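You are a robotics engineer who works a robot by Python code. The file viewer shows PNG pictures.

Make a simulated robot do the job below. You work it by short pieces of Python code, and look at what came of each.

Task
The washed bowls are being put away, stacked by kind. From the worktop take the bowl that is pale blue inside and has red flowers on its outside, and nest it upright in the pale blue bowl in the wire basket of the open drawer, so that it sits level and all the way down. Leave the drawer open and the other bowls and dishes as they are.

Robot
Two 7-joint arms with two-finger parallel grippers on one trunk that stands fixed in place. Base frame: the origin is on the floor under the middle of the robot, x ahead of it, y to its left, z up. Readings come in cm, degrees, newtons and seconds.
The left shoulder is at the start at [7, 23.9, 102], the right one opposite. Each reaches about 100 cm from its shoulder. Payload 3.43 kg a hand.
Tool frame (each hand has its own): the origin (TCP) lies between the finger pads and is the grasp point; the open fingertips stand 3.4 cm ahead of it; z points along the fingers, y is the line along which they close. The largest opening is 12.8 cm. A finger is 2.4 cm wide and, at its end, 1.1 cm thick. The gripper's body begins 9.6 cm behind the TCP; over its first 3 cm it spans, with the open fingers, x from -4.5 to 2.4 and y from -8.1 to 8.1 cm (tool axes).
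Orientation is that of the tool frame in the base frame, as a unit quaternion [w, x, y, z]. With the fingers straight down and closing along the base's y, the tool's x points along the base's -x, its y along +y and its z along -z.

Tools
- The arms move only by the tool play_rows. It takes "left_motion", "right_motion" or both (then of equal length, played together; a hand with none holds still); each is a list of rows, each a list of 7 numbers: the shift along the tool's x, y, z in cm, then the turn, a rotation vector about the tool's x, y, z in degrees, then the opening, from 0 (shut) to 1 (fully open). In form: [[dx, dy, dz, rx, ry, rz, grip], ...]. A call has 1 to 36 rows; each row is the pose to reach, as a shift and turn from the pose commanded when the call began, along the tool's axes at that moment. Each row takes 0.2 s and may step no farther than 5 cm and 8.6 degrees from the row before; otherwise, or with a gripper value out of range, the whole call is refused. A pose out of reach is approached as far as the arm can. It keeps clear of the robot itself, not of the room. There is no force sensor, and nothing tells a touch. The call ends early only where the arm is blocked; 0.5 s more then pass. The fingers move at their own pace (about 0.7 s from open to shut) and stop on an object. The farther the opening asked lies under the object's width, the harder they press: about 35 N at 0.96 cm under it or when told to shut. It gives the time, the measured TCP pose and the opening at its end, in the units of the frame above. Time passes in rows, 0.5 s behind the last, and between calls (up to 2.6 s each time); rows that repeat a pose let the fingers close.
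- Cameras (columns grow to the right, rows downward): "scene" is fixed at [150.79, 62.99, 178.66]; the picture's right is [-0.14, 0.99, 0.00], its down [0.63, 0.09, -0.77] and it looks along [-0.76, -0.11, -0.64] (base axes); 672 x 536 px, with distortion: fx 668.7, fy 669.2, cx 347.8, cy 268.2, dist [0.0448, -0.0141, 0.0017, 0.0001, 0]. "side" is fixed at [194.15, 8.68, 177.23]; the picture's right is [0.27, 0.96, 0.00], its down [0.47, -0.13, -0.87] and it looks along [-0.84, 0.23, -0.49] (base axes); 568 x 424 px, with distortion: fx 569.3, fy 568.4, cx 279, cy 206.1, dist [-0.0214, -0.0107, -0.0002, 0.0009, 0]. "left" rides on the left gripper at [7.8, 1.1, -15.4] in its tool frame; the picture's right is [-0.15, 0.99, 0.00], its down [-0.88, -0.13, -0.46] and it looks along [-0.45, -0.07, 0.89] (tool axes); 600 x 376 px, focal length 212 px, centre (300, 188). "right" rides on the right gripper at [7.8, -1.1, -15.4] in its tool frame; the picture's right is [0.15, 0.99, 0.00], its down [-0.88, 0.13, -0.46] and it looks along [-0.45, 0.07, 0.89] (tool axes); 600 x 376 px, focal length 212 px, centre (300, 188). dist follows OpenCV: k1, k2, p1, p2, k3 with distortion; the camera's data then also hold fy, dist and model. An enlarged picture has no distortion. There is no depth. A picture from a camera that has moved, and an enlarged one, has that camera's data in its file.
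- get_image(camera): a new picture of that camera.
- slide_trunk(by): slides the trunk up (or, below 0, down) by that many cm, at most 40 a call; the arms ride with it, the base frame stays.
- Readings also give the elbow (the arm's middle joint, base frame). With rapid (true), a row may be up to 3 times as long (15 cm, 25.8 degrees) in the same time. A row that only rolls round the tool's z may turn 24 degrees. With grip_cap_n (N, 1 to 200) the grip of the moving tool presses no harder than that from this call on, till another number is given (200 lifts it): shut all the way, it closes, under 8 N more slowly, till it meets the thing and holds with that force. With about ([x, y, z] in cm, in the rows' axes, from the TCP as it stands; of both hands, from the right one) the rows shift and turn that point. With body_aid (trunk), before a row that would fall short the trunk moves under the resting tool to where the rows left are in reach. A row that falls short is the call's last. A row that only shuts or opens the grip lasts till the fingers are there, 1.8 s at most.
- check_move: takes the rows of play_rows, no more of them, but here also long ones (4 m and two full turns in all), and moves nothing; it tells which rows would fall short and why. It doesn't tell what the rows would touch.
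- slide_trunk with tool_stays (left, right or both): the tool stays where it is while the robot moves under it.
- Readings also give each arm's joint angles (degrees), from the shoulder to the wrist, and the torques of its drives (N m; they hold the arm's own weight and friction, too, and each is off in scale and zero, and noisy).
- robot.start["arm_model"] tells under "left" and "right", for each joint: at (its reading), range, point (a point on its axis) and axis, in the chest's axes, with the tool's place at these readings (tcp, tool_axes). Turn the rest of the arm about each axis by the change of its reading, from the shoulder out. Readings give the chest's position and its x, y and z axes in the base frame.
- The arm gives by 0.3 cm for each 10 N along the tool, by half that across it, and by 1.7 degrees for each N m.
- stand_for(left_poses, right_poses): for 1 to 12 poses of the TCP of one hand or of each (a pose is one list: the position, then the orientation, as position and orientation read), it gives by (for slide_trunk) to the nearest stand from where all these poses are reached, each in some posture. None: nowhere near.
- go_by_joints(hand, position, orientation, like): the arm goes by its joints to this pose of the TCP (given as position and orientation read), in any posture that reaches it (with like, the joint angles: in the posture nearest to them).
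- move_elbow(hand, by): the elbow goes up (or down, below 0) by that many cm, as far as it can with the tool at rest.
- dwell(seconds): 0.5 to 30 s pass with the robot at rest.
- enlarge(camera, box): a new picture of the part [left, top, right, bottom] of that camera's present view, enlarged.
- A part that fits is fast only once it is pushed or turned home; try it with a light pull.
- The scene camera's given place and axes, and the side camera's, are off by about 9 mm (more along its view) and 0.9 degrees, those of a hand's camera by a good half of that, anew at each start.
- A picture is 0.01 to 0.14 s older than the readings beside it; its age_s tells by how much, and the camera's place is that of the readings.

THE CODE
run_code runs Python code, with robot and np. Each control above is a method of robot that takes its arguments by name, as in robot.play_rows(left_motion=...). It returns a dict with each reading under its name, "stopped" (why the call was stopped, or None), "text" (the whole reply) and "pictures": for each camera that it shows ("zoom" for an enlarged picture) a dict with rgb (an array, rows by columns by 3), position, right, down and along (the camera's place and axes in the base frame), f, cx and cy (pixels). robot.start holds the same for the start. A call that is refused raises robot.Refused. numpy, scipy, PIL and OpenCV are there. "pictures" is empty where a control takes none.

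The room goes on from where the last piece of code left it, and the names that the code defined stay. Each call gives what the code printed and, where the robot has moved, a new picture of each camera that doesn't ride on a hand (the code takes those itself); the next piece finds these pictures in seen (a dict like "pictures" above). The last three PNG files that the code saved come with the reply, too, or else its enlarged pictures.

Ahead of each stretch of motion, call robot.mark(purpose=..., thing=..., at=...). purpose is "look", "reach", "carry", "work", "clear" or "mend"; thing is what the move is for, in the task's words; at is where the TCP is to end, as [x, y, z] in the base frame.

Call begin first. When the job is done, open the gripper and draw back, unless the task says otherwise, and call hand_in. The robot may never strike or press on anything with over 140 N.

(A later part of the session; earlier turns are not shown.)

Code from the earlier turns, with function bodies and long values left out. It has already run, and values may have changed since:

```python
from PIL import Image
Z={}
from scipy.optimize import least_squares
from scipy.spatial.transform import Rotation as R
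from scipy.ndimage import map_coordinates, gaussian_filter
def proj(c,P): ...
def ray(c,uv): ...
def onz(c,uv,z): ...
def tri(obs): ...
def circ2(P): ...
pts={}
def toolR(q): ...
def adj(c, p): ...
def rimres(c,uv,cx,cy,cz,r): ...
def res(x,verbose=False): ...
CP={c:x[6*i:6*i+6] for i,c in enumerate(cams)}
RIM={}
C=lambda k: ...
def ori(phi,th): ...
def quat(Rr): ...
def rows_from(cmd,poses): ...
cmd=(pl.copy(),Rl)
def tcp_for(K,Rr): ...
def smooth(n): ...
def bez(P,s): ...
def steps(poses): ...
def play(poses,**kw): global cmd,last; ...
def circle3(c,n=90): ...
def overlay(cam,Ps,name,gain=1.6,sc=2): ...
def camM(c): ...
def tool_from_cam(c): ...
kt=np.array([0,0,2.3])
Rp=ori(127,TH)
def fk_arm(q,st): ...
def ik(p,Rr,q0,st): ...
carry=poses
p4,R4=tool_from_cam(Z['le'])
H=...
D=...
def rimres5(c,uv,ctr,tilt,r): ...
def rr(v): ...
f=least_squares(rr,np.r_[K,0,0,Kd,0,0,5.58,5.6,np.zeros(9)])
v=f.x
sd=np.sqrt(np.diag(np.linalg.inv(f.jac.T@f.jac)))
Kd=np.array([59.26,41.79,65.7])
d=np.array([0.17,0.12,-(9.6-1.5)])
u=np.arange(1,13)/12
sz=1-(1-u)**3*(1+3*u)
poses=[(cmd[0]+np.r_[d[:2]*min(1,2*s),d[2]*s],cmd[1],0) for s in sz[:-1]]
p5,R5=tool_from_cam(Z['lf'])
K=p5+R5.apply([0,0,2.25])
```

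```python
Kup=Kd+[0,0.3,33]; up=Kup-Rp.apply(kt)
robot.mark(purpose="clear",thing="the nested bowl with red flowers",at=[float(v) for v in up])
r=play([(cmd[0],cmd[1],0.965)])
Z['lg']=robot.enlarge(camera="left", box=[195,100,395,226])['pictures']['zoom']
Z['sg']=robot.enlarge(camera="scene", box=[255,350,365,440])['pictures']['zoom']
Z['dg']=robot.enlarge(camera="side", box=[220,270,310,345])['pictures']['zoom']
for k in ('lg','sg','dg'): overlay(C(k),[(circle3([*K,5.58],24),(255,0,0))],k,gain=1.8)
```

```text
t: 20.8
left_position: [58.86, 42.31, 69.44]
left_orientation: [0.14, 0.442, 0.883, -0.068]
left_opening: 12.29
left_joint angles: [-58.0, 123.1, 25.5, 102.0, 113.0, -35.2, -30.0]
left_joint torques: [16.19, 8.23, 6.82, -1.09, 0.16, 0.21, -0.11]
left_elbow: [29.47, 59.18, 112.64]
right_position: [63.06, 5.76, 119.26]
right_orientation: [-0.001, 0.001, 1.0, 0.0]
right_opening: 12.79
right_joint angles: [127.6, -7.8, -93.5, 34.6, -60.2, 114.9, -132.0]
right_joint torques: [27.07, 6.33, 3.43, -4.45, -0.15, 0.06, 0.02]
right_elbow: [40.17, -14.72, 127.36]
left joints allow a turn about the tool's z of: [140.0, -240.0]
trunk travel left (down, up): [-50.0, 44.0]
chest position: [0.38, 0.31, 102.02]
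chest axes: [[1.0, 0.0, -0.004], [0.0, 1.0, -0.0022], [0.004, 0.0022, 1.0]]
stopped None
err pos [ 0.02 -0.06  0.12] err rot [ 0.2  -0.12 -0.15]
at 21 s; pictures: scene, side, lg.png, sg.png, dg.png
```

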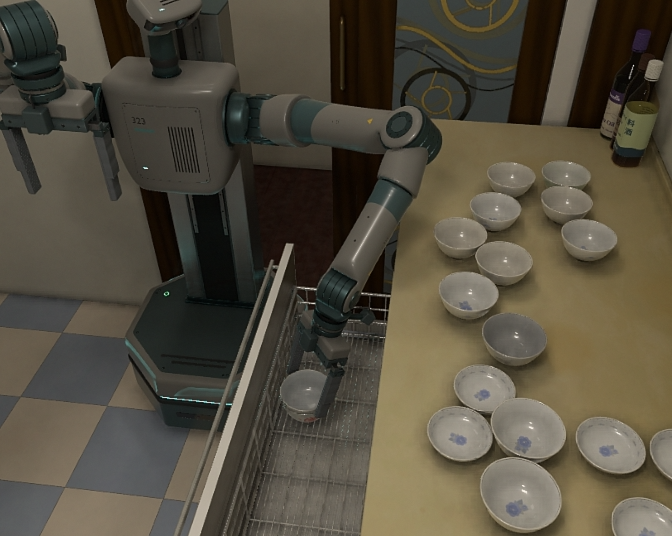

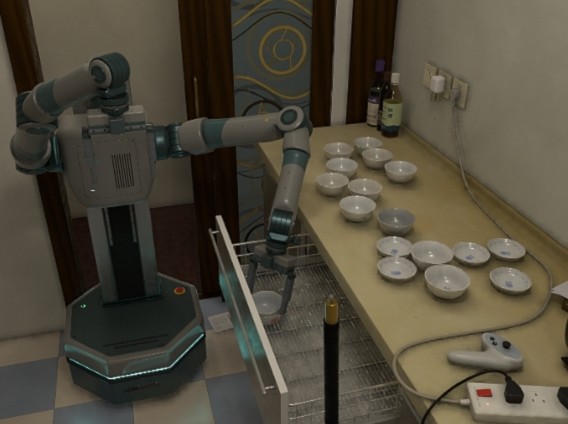

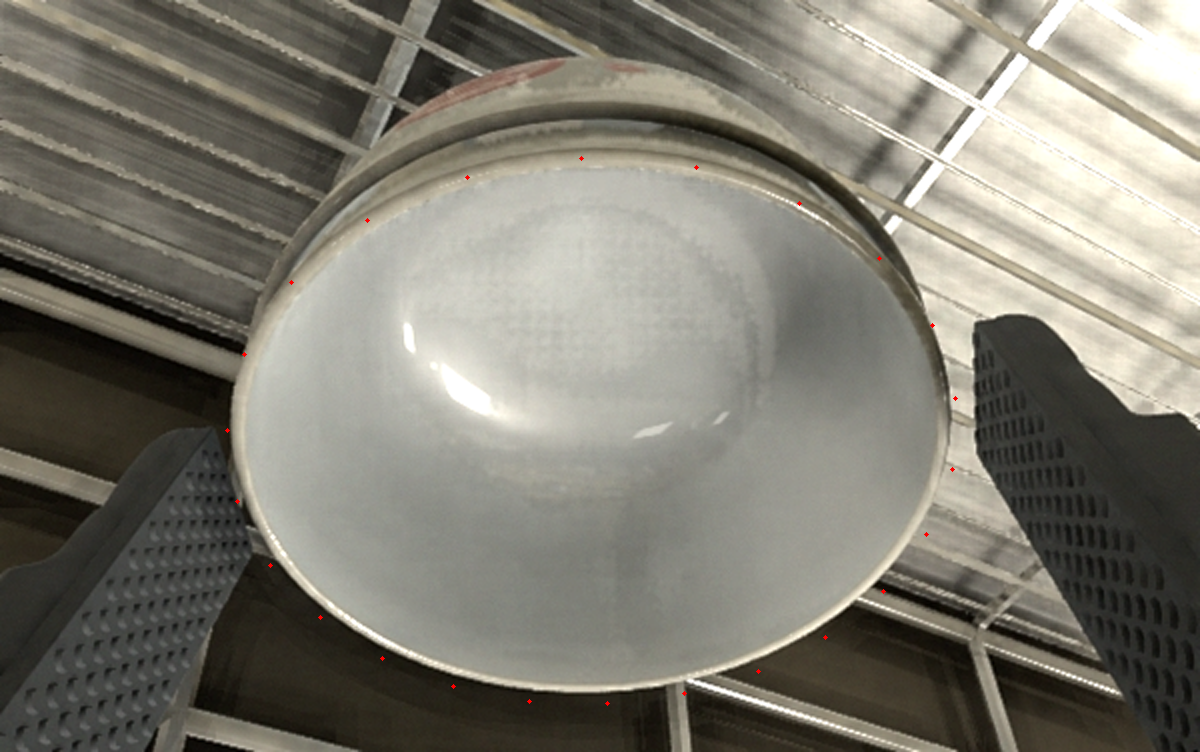

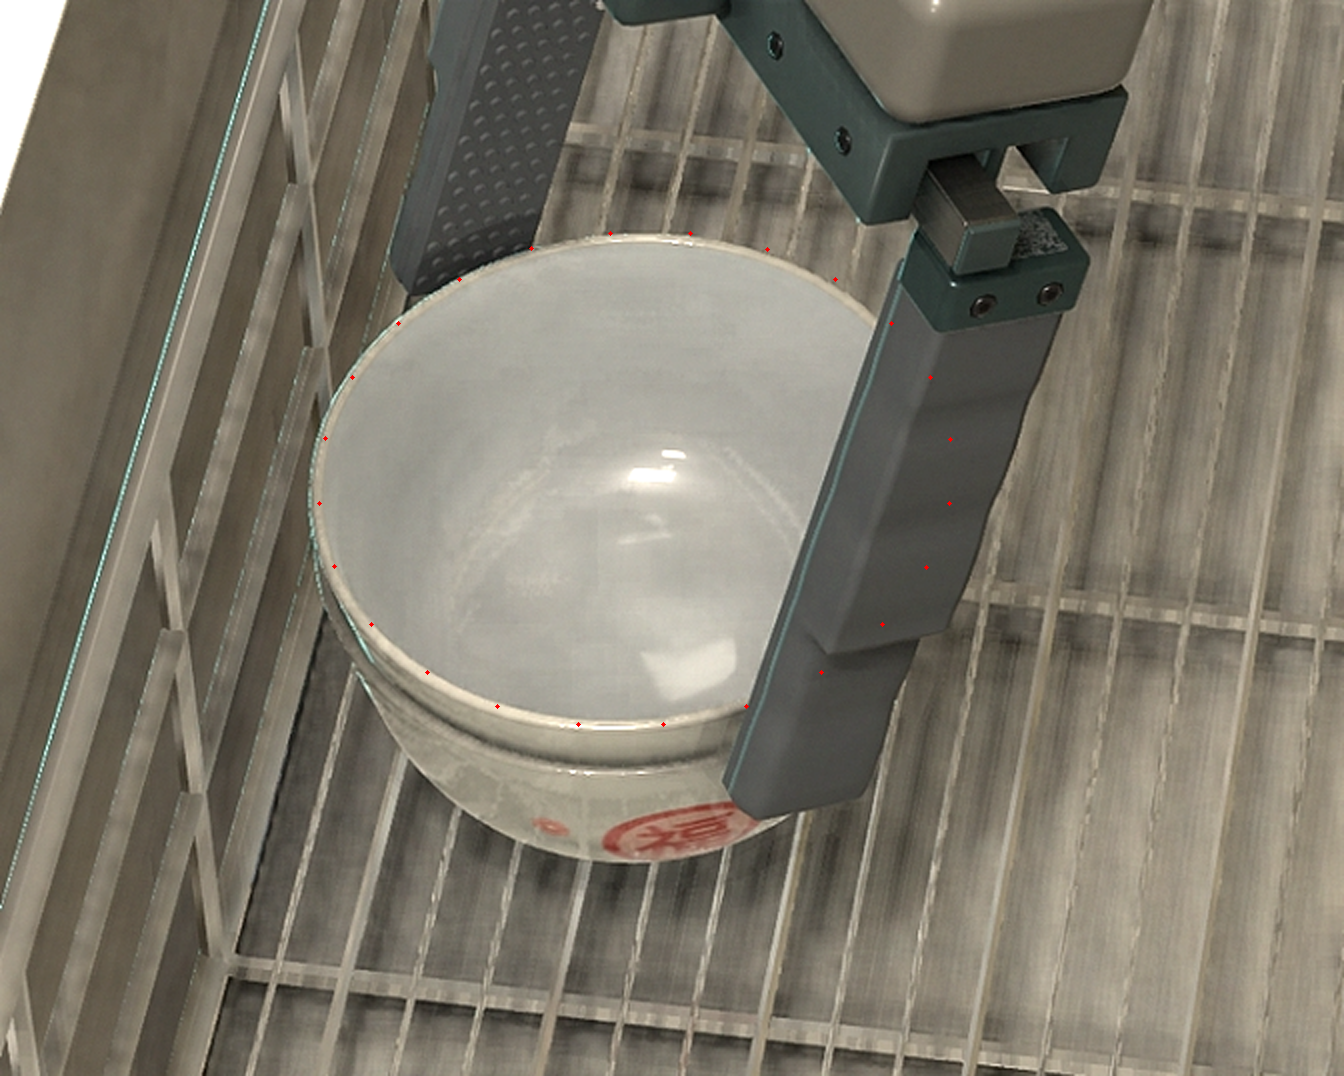

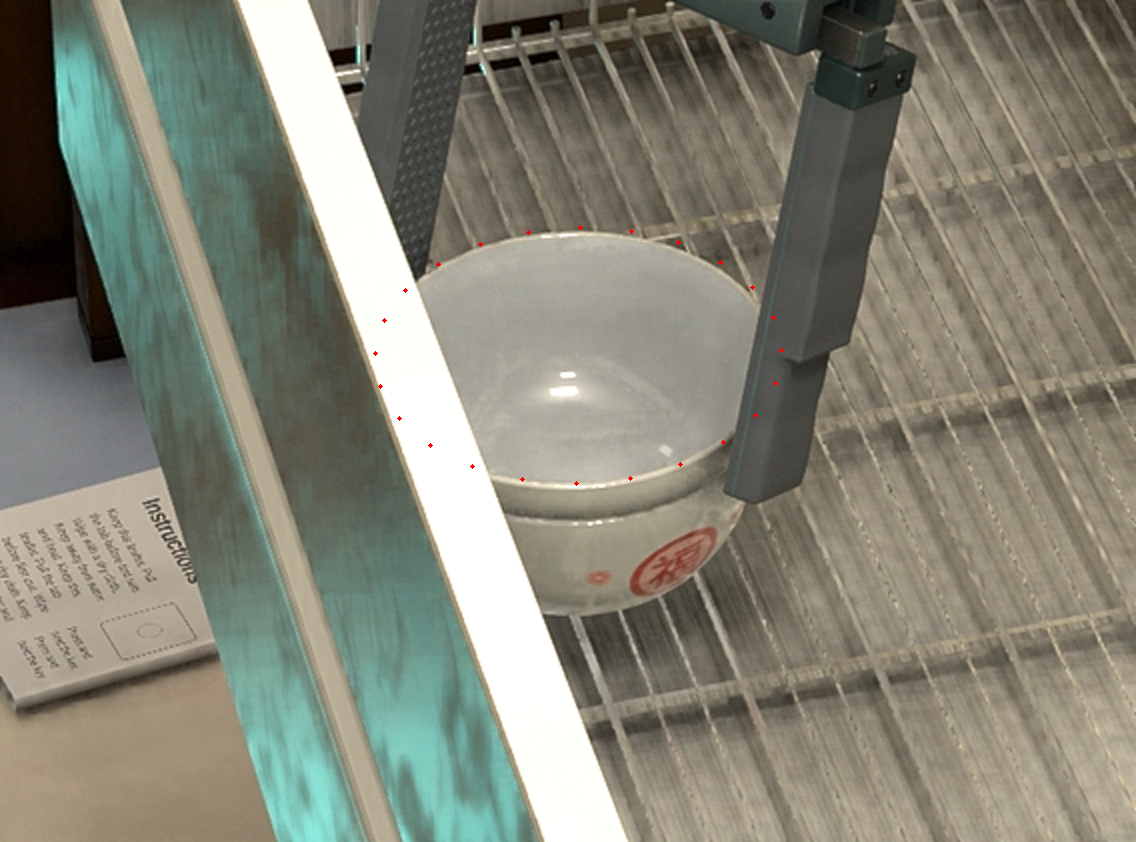

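```python
d=np.array([0,0.6,31.0])
poses=[(cmd[0]+d*s,cmd[1],0.965 if d[2]*s<9 else 1.0) for s in smooth(14)]
print(steps(poses))
robot.mark(purpose="clear",thing="the nested bowl with red flowers",at=[float(v) for v in cmd[0]+d])
r=play(poses)
Z['sh']=robot.enlarge(camera="scene", box=[255,350,365,440])['pictures']['zoom']
Z['dh']=robot.enlarge(camera="side", box=[220,270,310,345])['pictures']['zoom']
Lh=robot.get_image(camera="left")['pictures']['left']
uv=proj(adj(Lh,CP['left']),Kd)[0]
Z['lh']=robot.enlarge(camera="left", box=[int(uv[0]-50),int(uv[1]-32),int(uv[0]+50),int(uv[1]+32)])['pictures']['zoom']
for k in ('sh','dh','lh'): overlay(C(k),[],k,gain=1.7)
```

```text
(np.float64(3.4497204443499943), np.float64(0.0))
t: 24.0
left_position: [58.78, 42.89, 100.39]
left_orientation: [0.141, 0.441, 0.884, -0.068]
left_opening: 12.79
left_joint angles: [-28.0, 124.6, 31.9, 94.7, 129.4, -71.3, -33.4]
left_joint torques: [13.73, 15.63, 8.17, -3.57, 0.19, 0.12, 0.01]
left_elbow: [21.63, 58.09, 123.37]
right_position: [63.06, 5.76, 119.25]
right_orientation: [-0.001, 0.001, 1.0, 0.0]
right_opening: 12.79
right_joint angles: [127.6, -7.9, -93.5, 34.5, -60.2, 115.0, -132.0]
right_joint torques: [27.49, 6.5, 3.42, -4.46, -0.1, 0.07, 0.05]
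right_elbow: [40.48, -14.66, 127.37]
left joints allow a turn about the tool's z of: [140.0, -230.0]
trunk travel left (down, up): [-50.0, 44.0]
chest position: [0.36, 0.3, 102.01]
chest axes: [[1.0, 0.0, -0.0038], [0.0, 1.0, -0.0022], [0.0038, 0.0022, 1.0]]
stopped None
err pos [-0.06 -0.08  0.07] err rot [ 0.14 -0.19  0.01]
at 24 s; pictures: scene, side, sh.png, dh.png, lh.png
```

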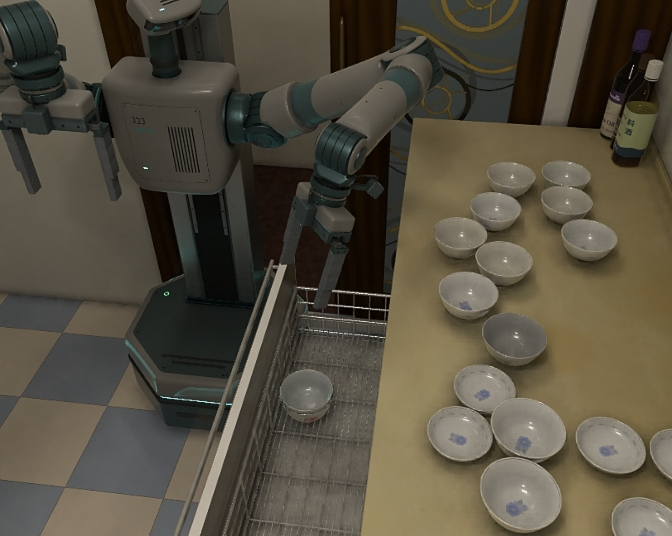

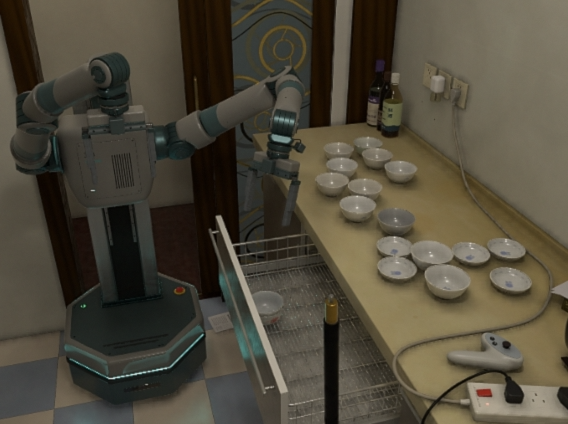

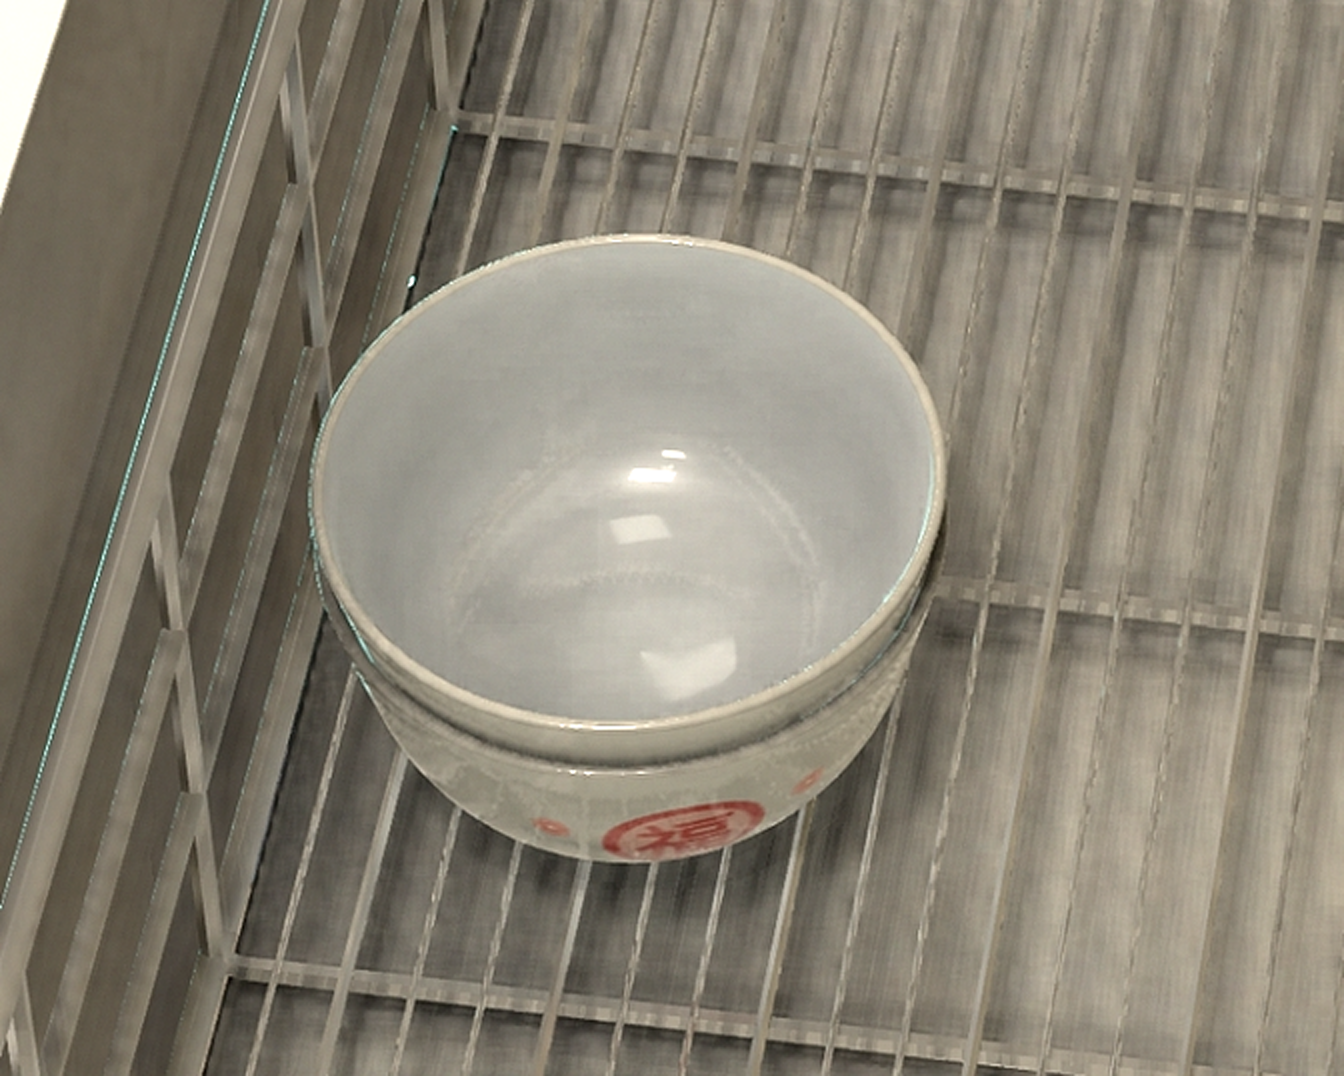

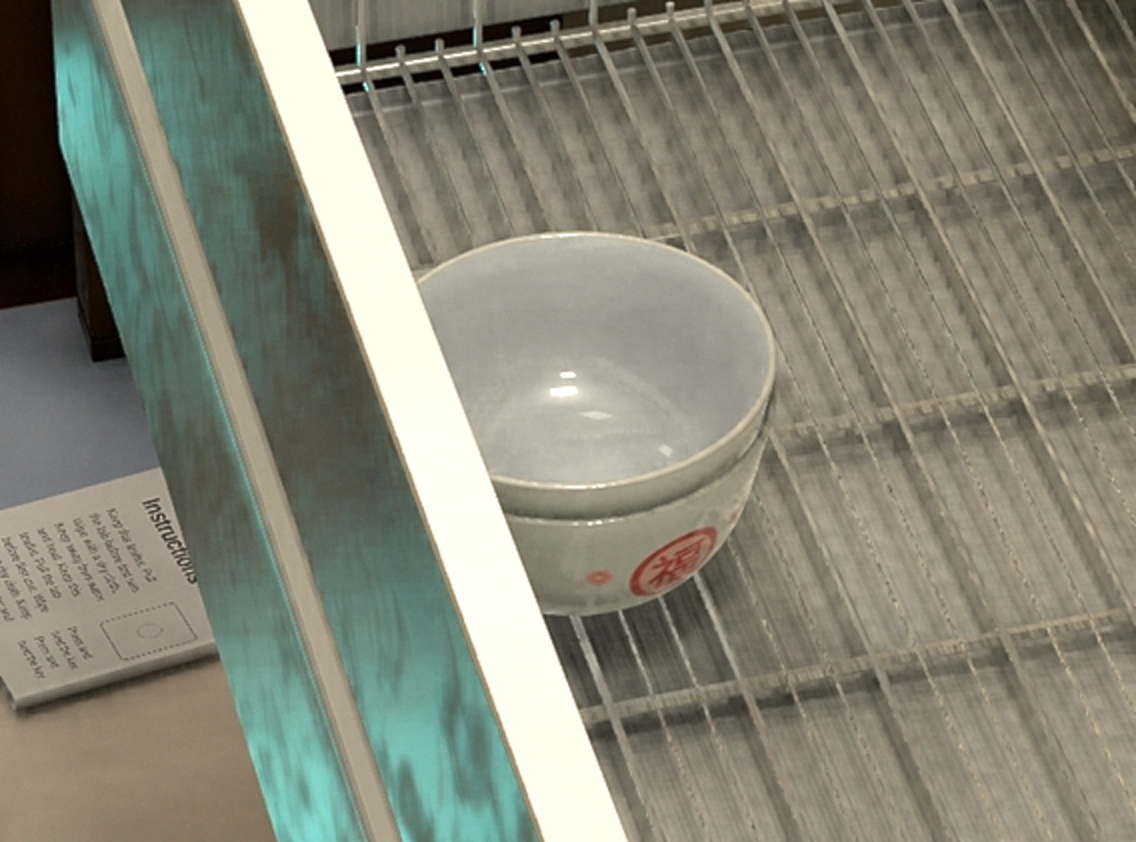

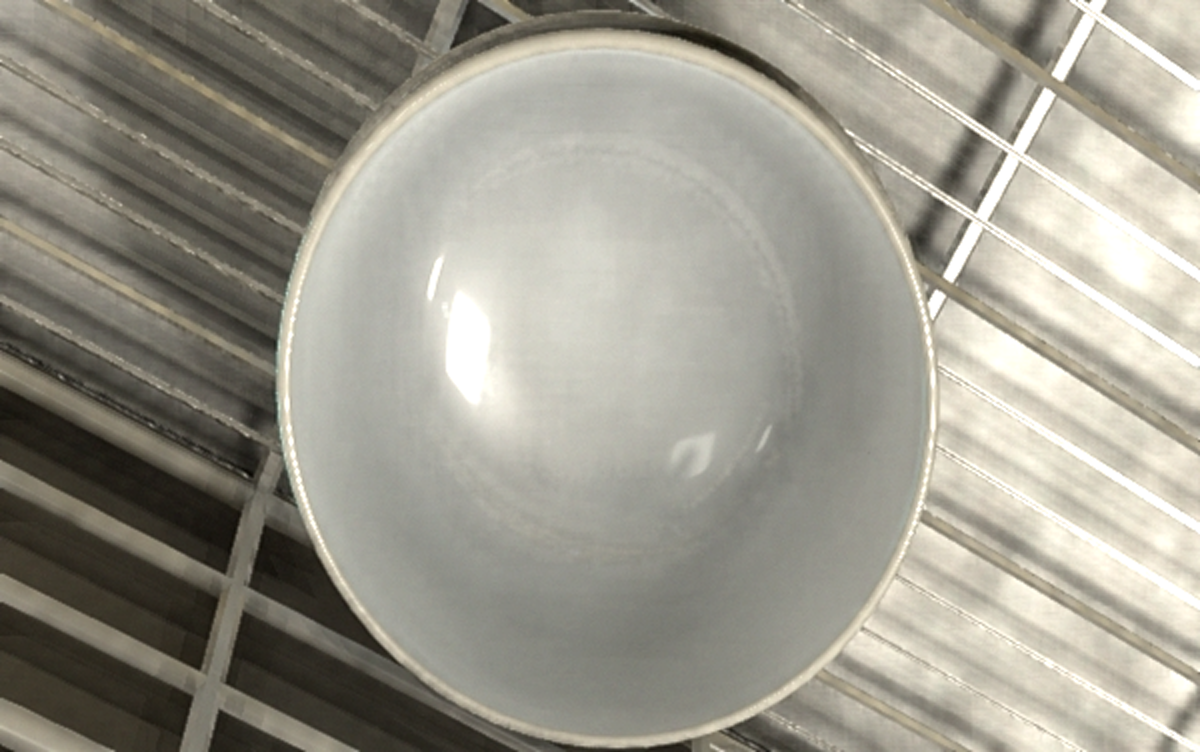

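```python
T={'sh':np.array([(310,500),(325,420),(375,340),(450,280),(550,243),(650,233),(750,247),(840,290),(910,365),(946,470),(930,560),(880,630),(800,690),(700,724),(610,732),(520,718),(430,677),(360,615),(322,555)])/2,
'dh':np.array([(420,278),(480,246),(570,231),(650,240),(720,270),(765,318),(777,365),(760,415),(710,458),(650,481),(575,490),(500,484)])/2,
'lh':np.array([(276,390),(292,275),(335,180),(410,95),(500,45),(600,28),(700,44),(790,94),(870,180),(922,285),(939,400),(920,530),(865,630),(780,705),(690,740),(610,748),(520,733),(430,688),(350,605),(298,505)])/2}
def rr(v):
    out=[]
    for i,k in enumerate(T):
        c=C(k); c['position']=c['position']+v[6+3*i:9+3*i]
        out+=[rimres5(c,T[k],v[:3],v[3:5],v[5]),v[6+3*i:9+3*i]/.15]
    return np.concatenate(out)
f=least_squares(rr,np.r_[Kd+[0,0,1.2],0,0,5.6,np.zeros(9)]); print('top rim',f.x[:6].round(2),f.fun.std())
for k,k0 in (('sh','s2'),('dh','d2')):
    a=least_squares(lambda w: rimres(C(k0),pts[k0],w[0],w[1],65.8,5.6),Kd[:2]).x
    b=least_squares(lambda w: rimres(C(k),T[k],a[0],w[0],w[1],5.6),[a[1],67]).x
    print(k,'lower rim',a.round(2),'dy, rise',(b-[a[1],65.8]).round(2))
a=robot.start['pictures']['scene']['rgb'].astype(float); b=seen['scene']['rgb'].astype(float)
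df=gaussian_filter(np.abs(a-b).mean(2),1)
Image.fromarray(np.clip(df*8,0,255).astype(np.uint8)).save('diff.png')
```

```text
top rim [59.33 41.66 67.2  -1.11  0.36  5.59] 0.7869735113476691
sh lower rim [59.16 41.69] dy, rise [-0.01  1.29]
dh lower rim [59.18 41.68] dy, rise [0.04 1.25]
at 24 s; pictures: diff.png
```

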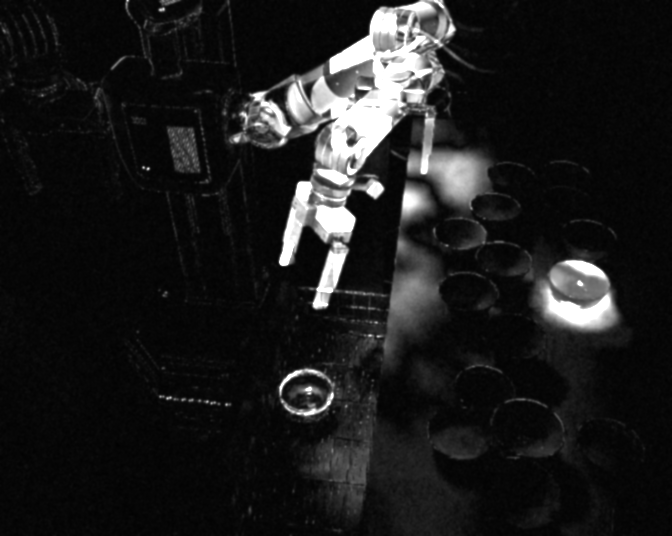

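Request:
hand_in()

```text
Handed in.
```

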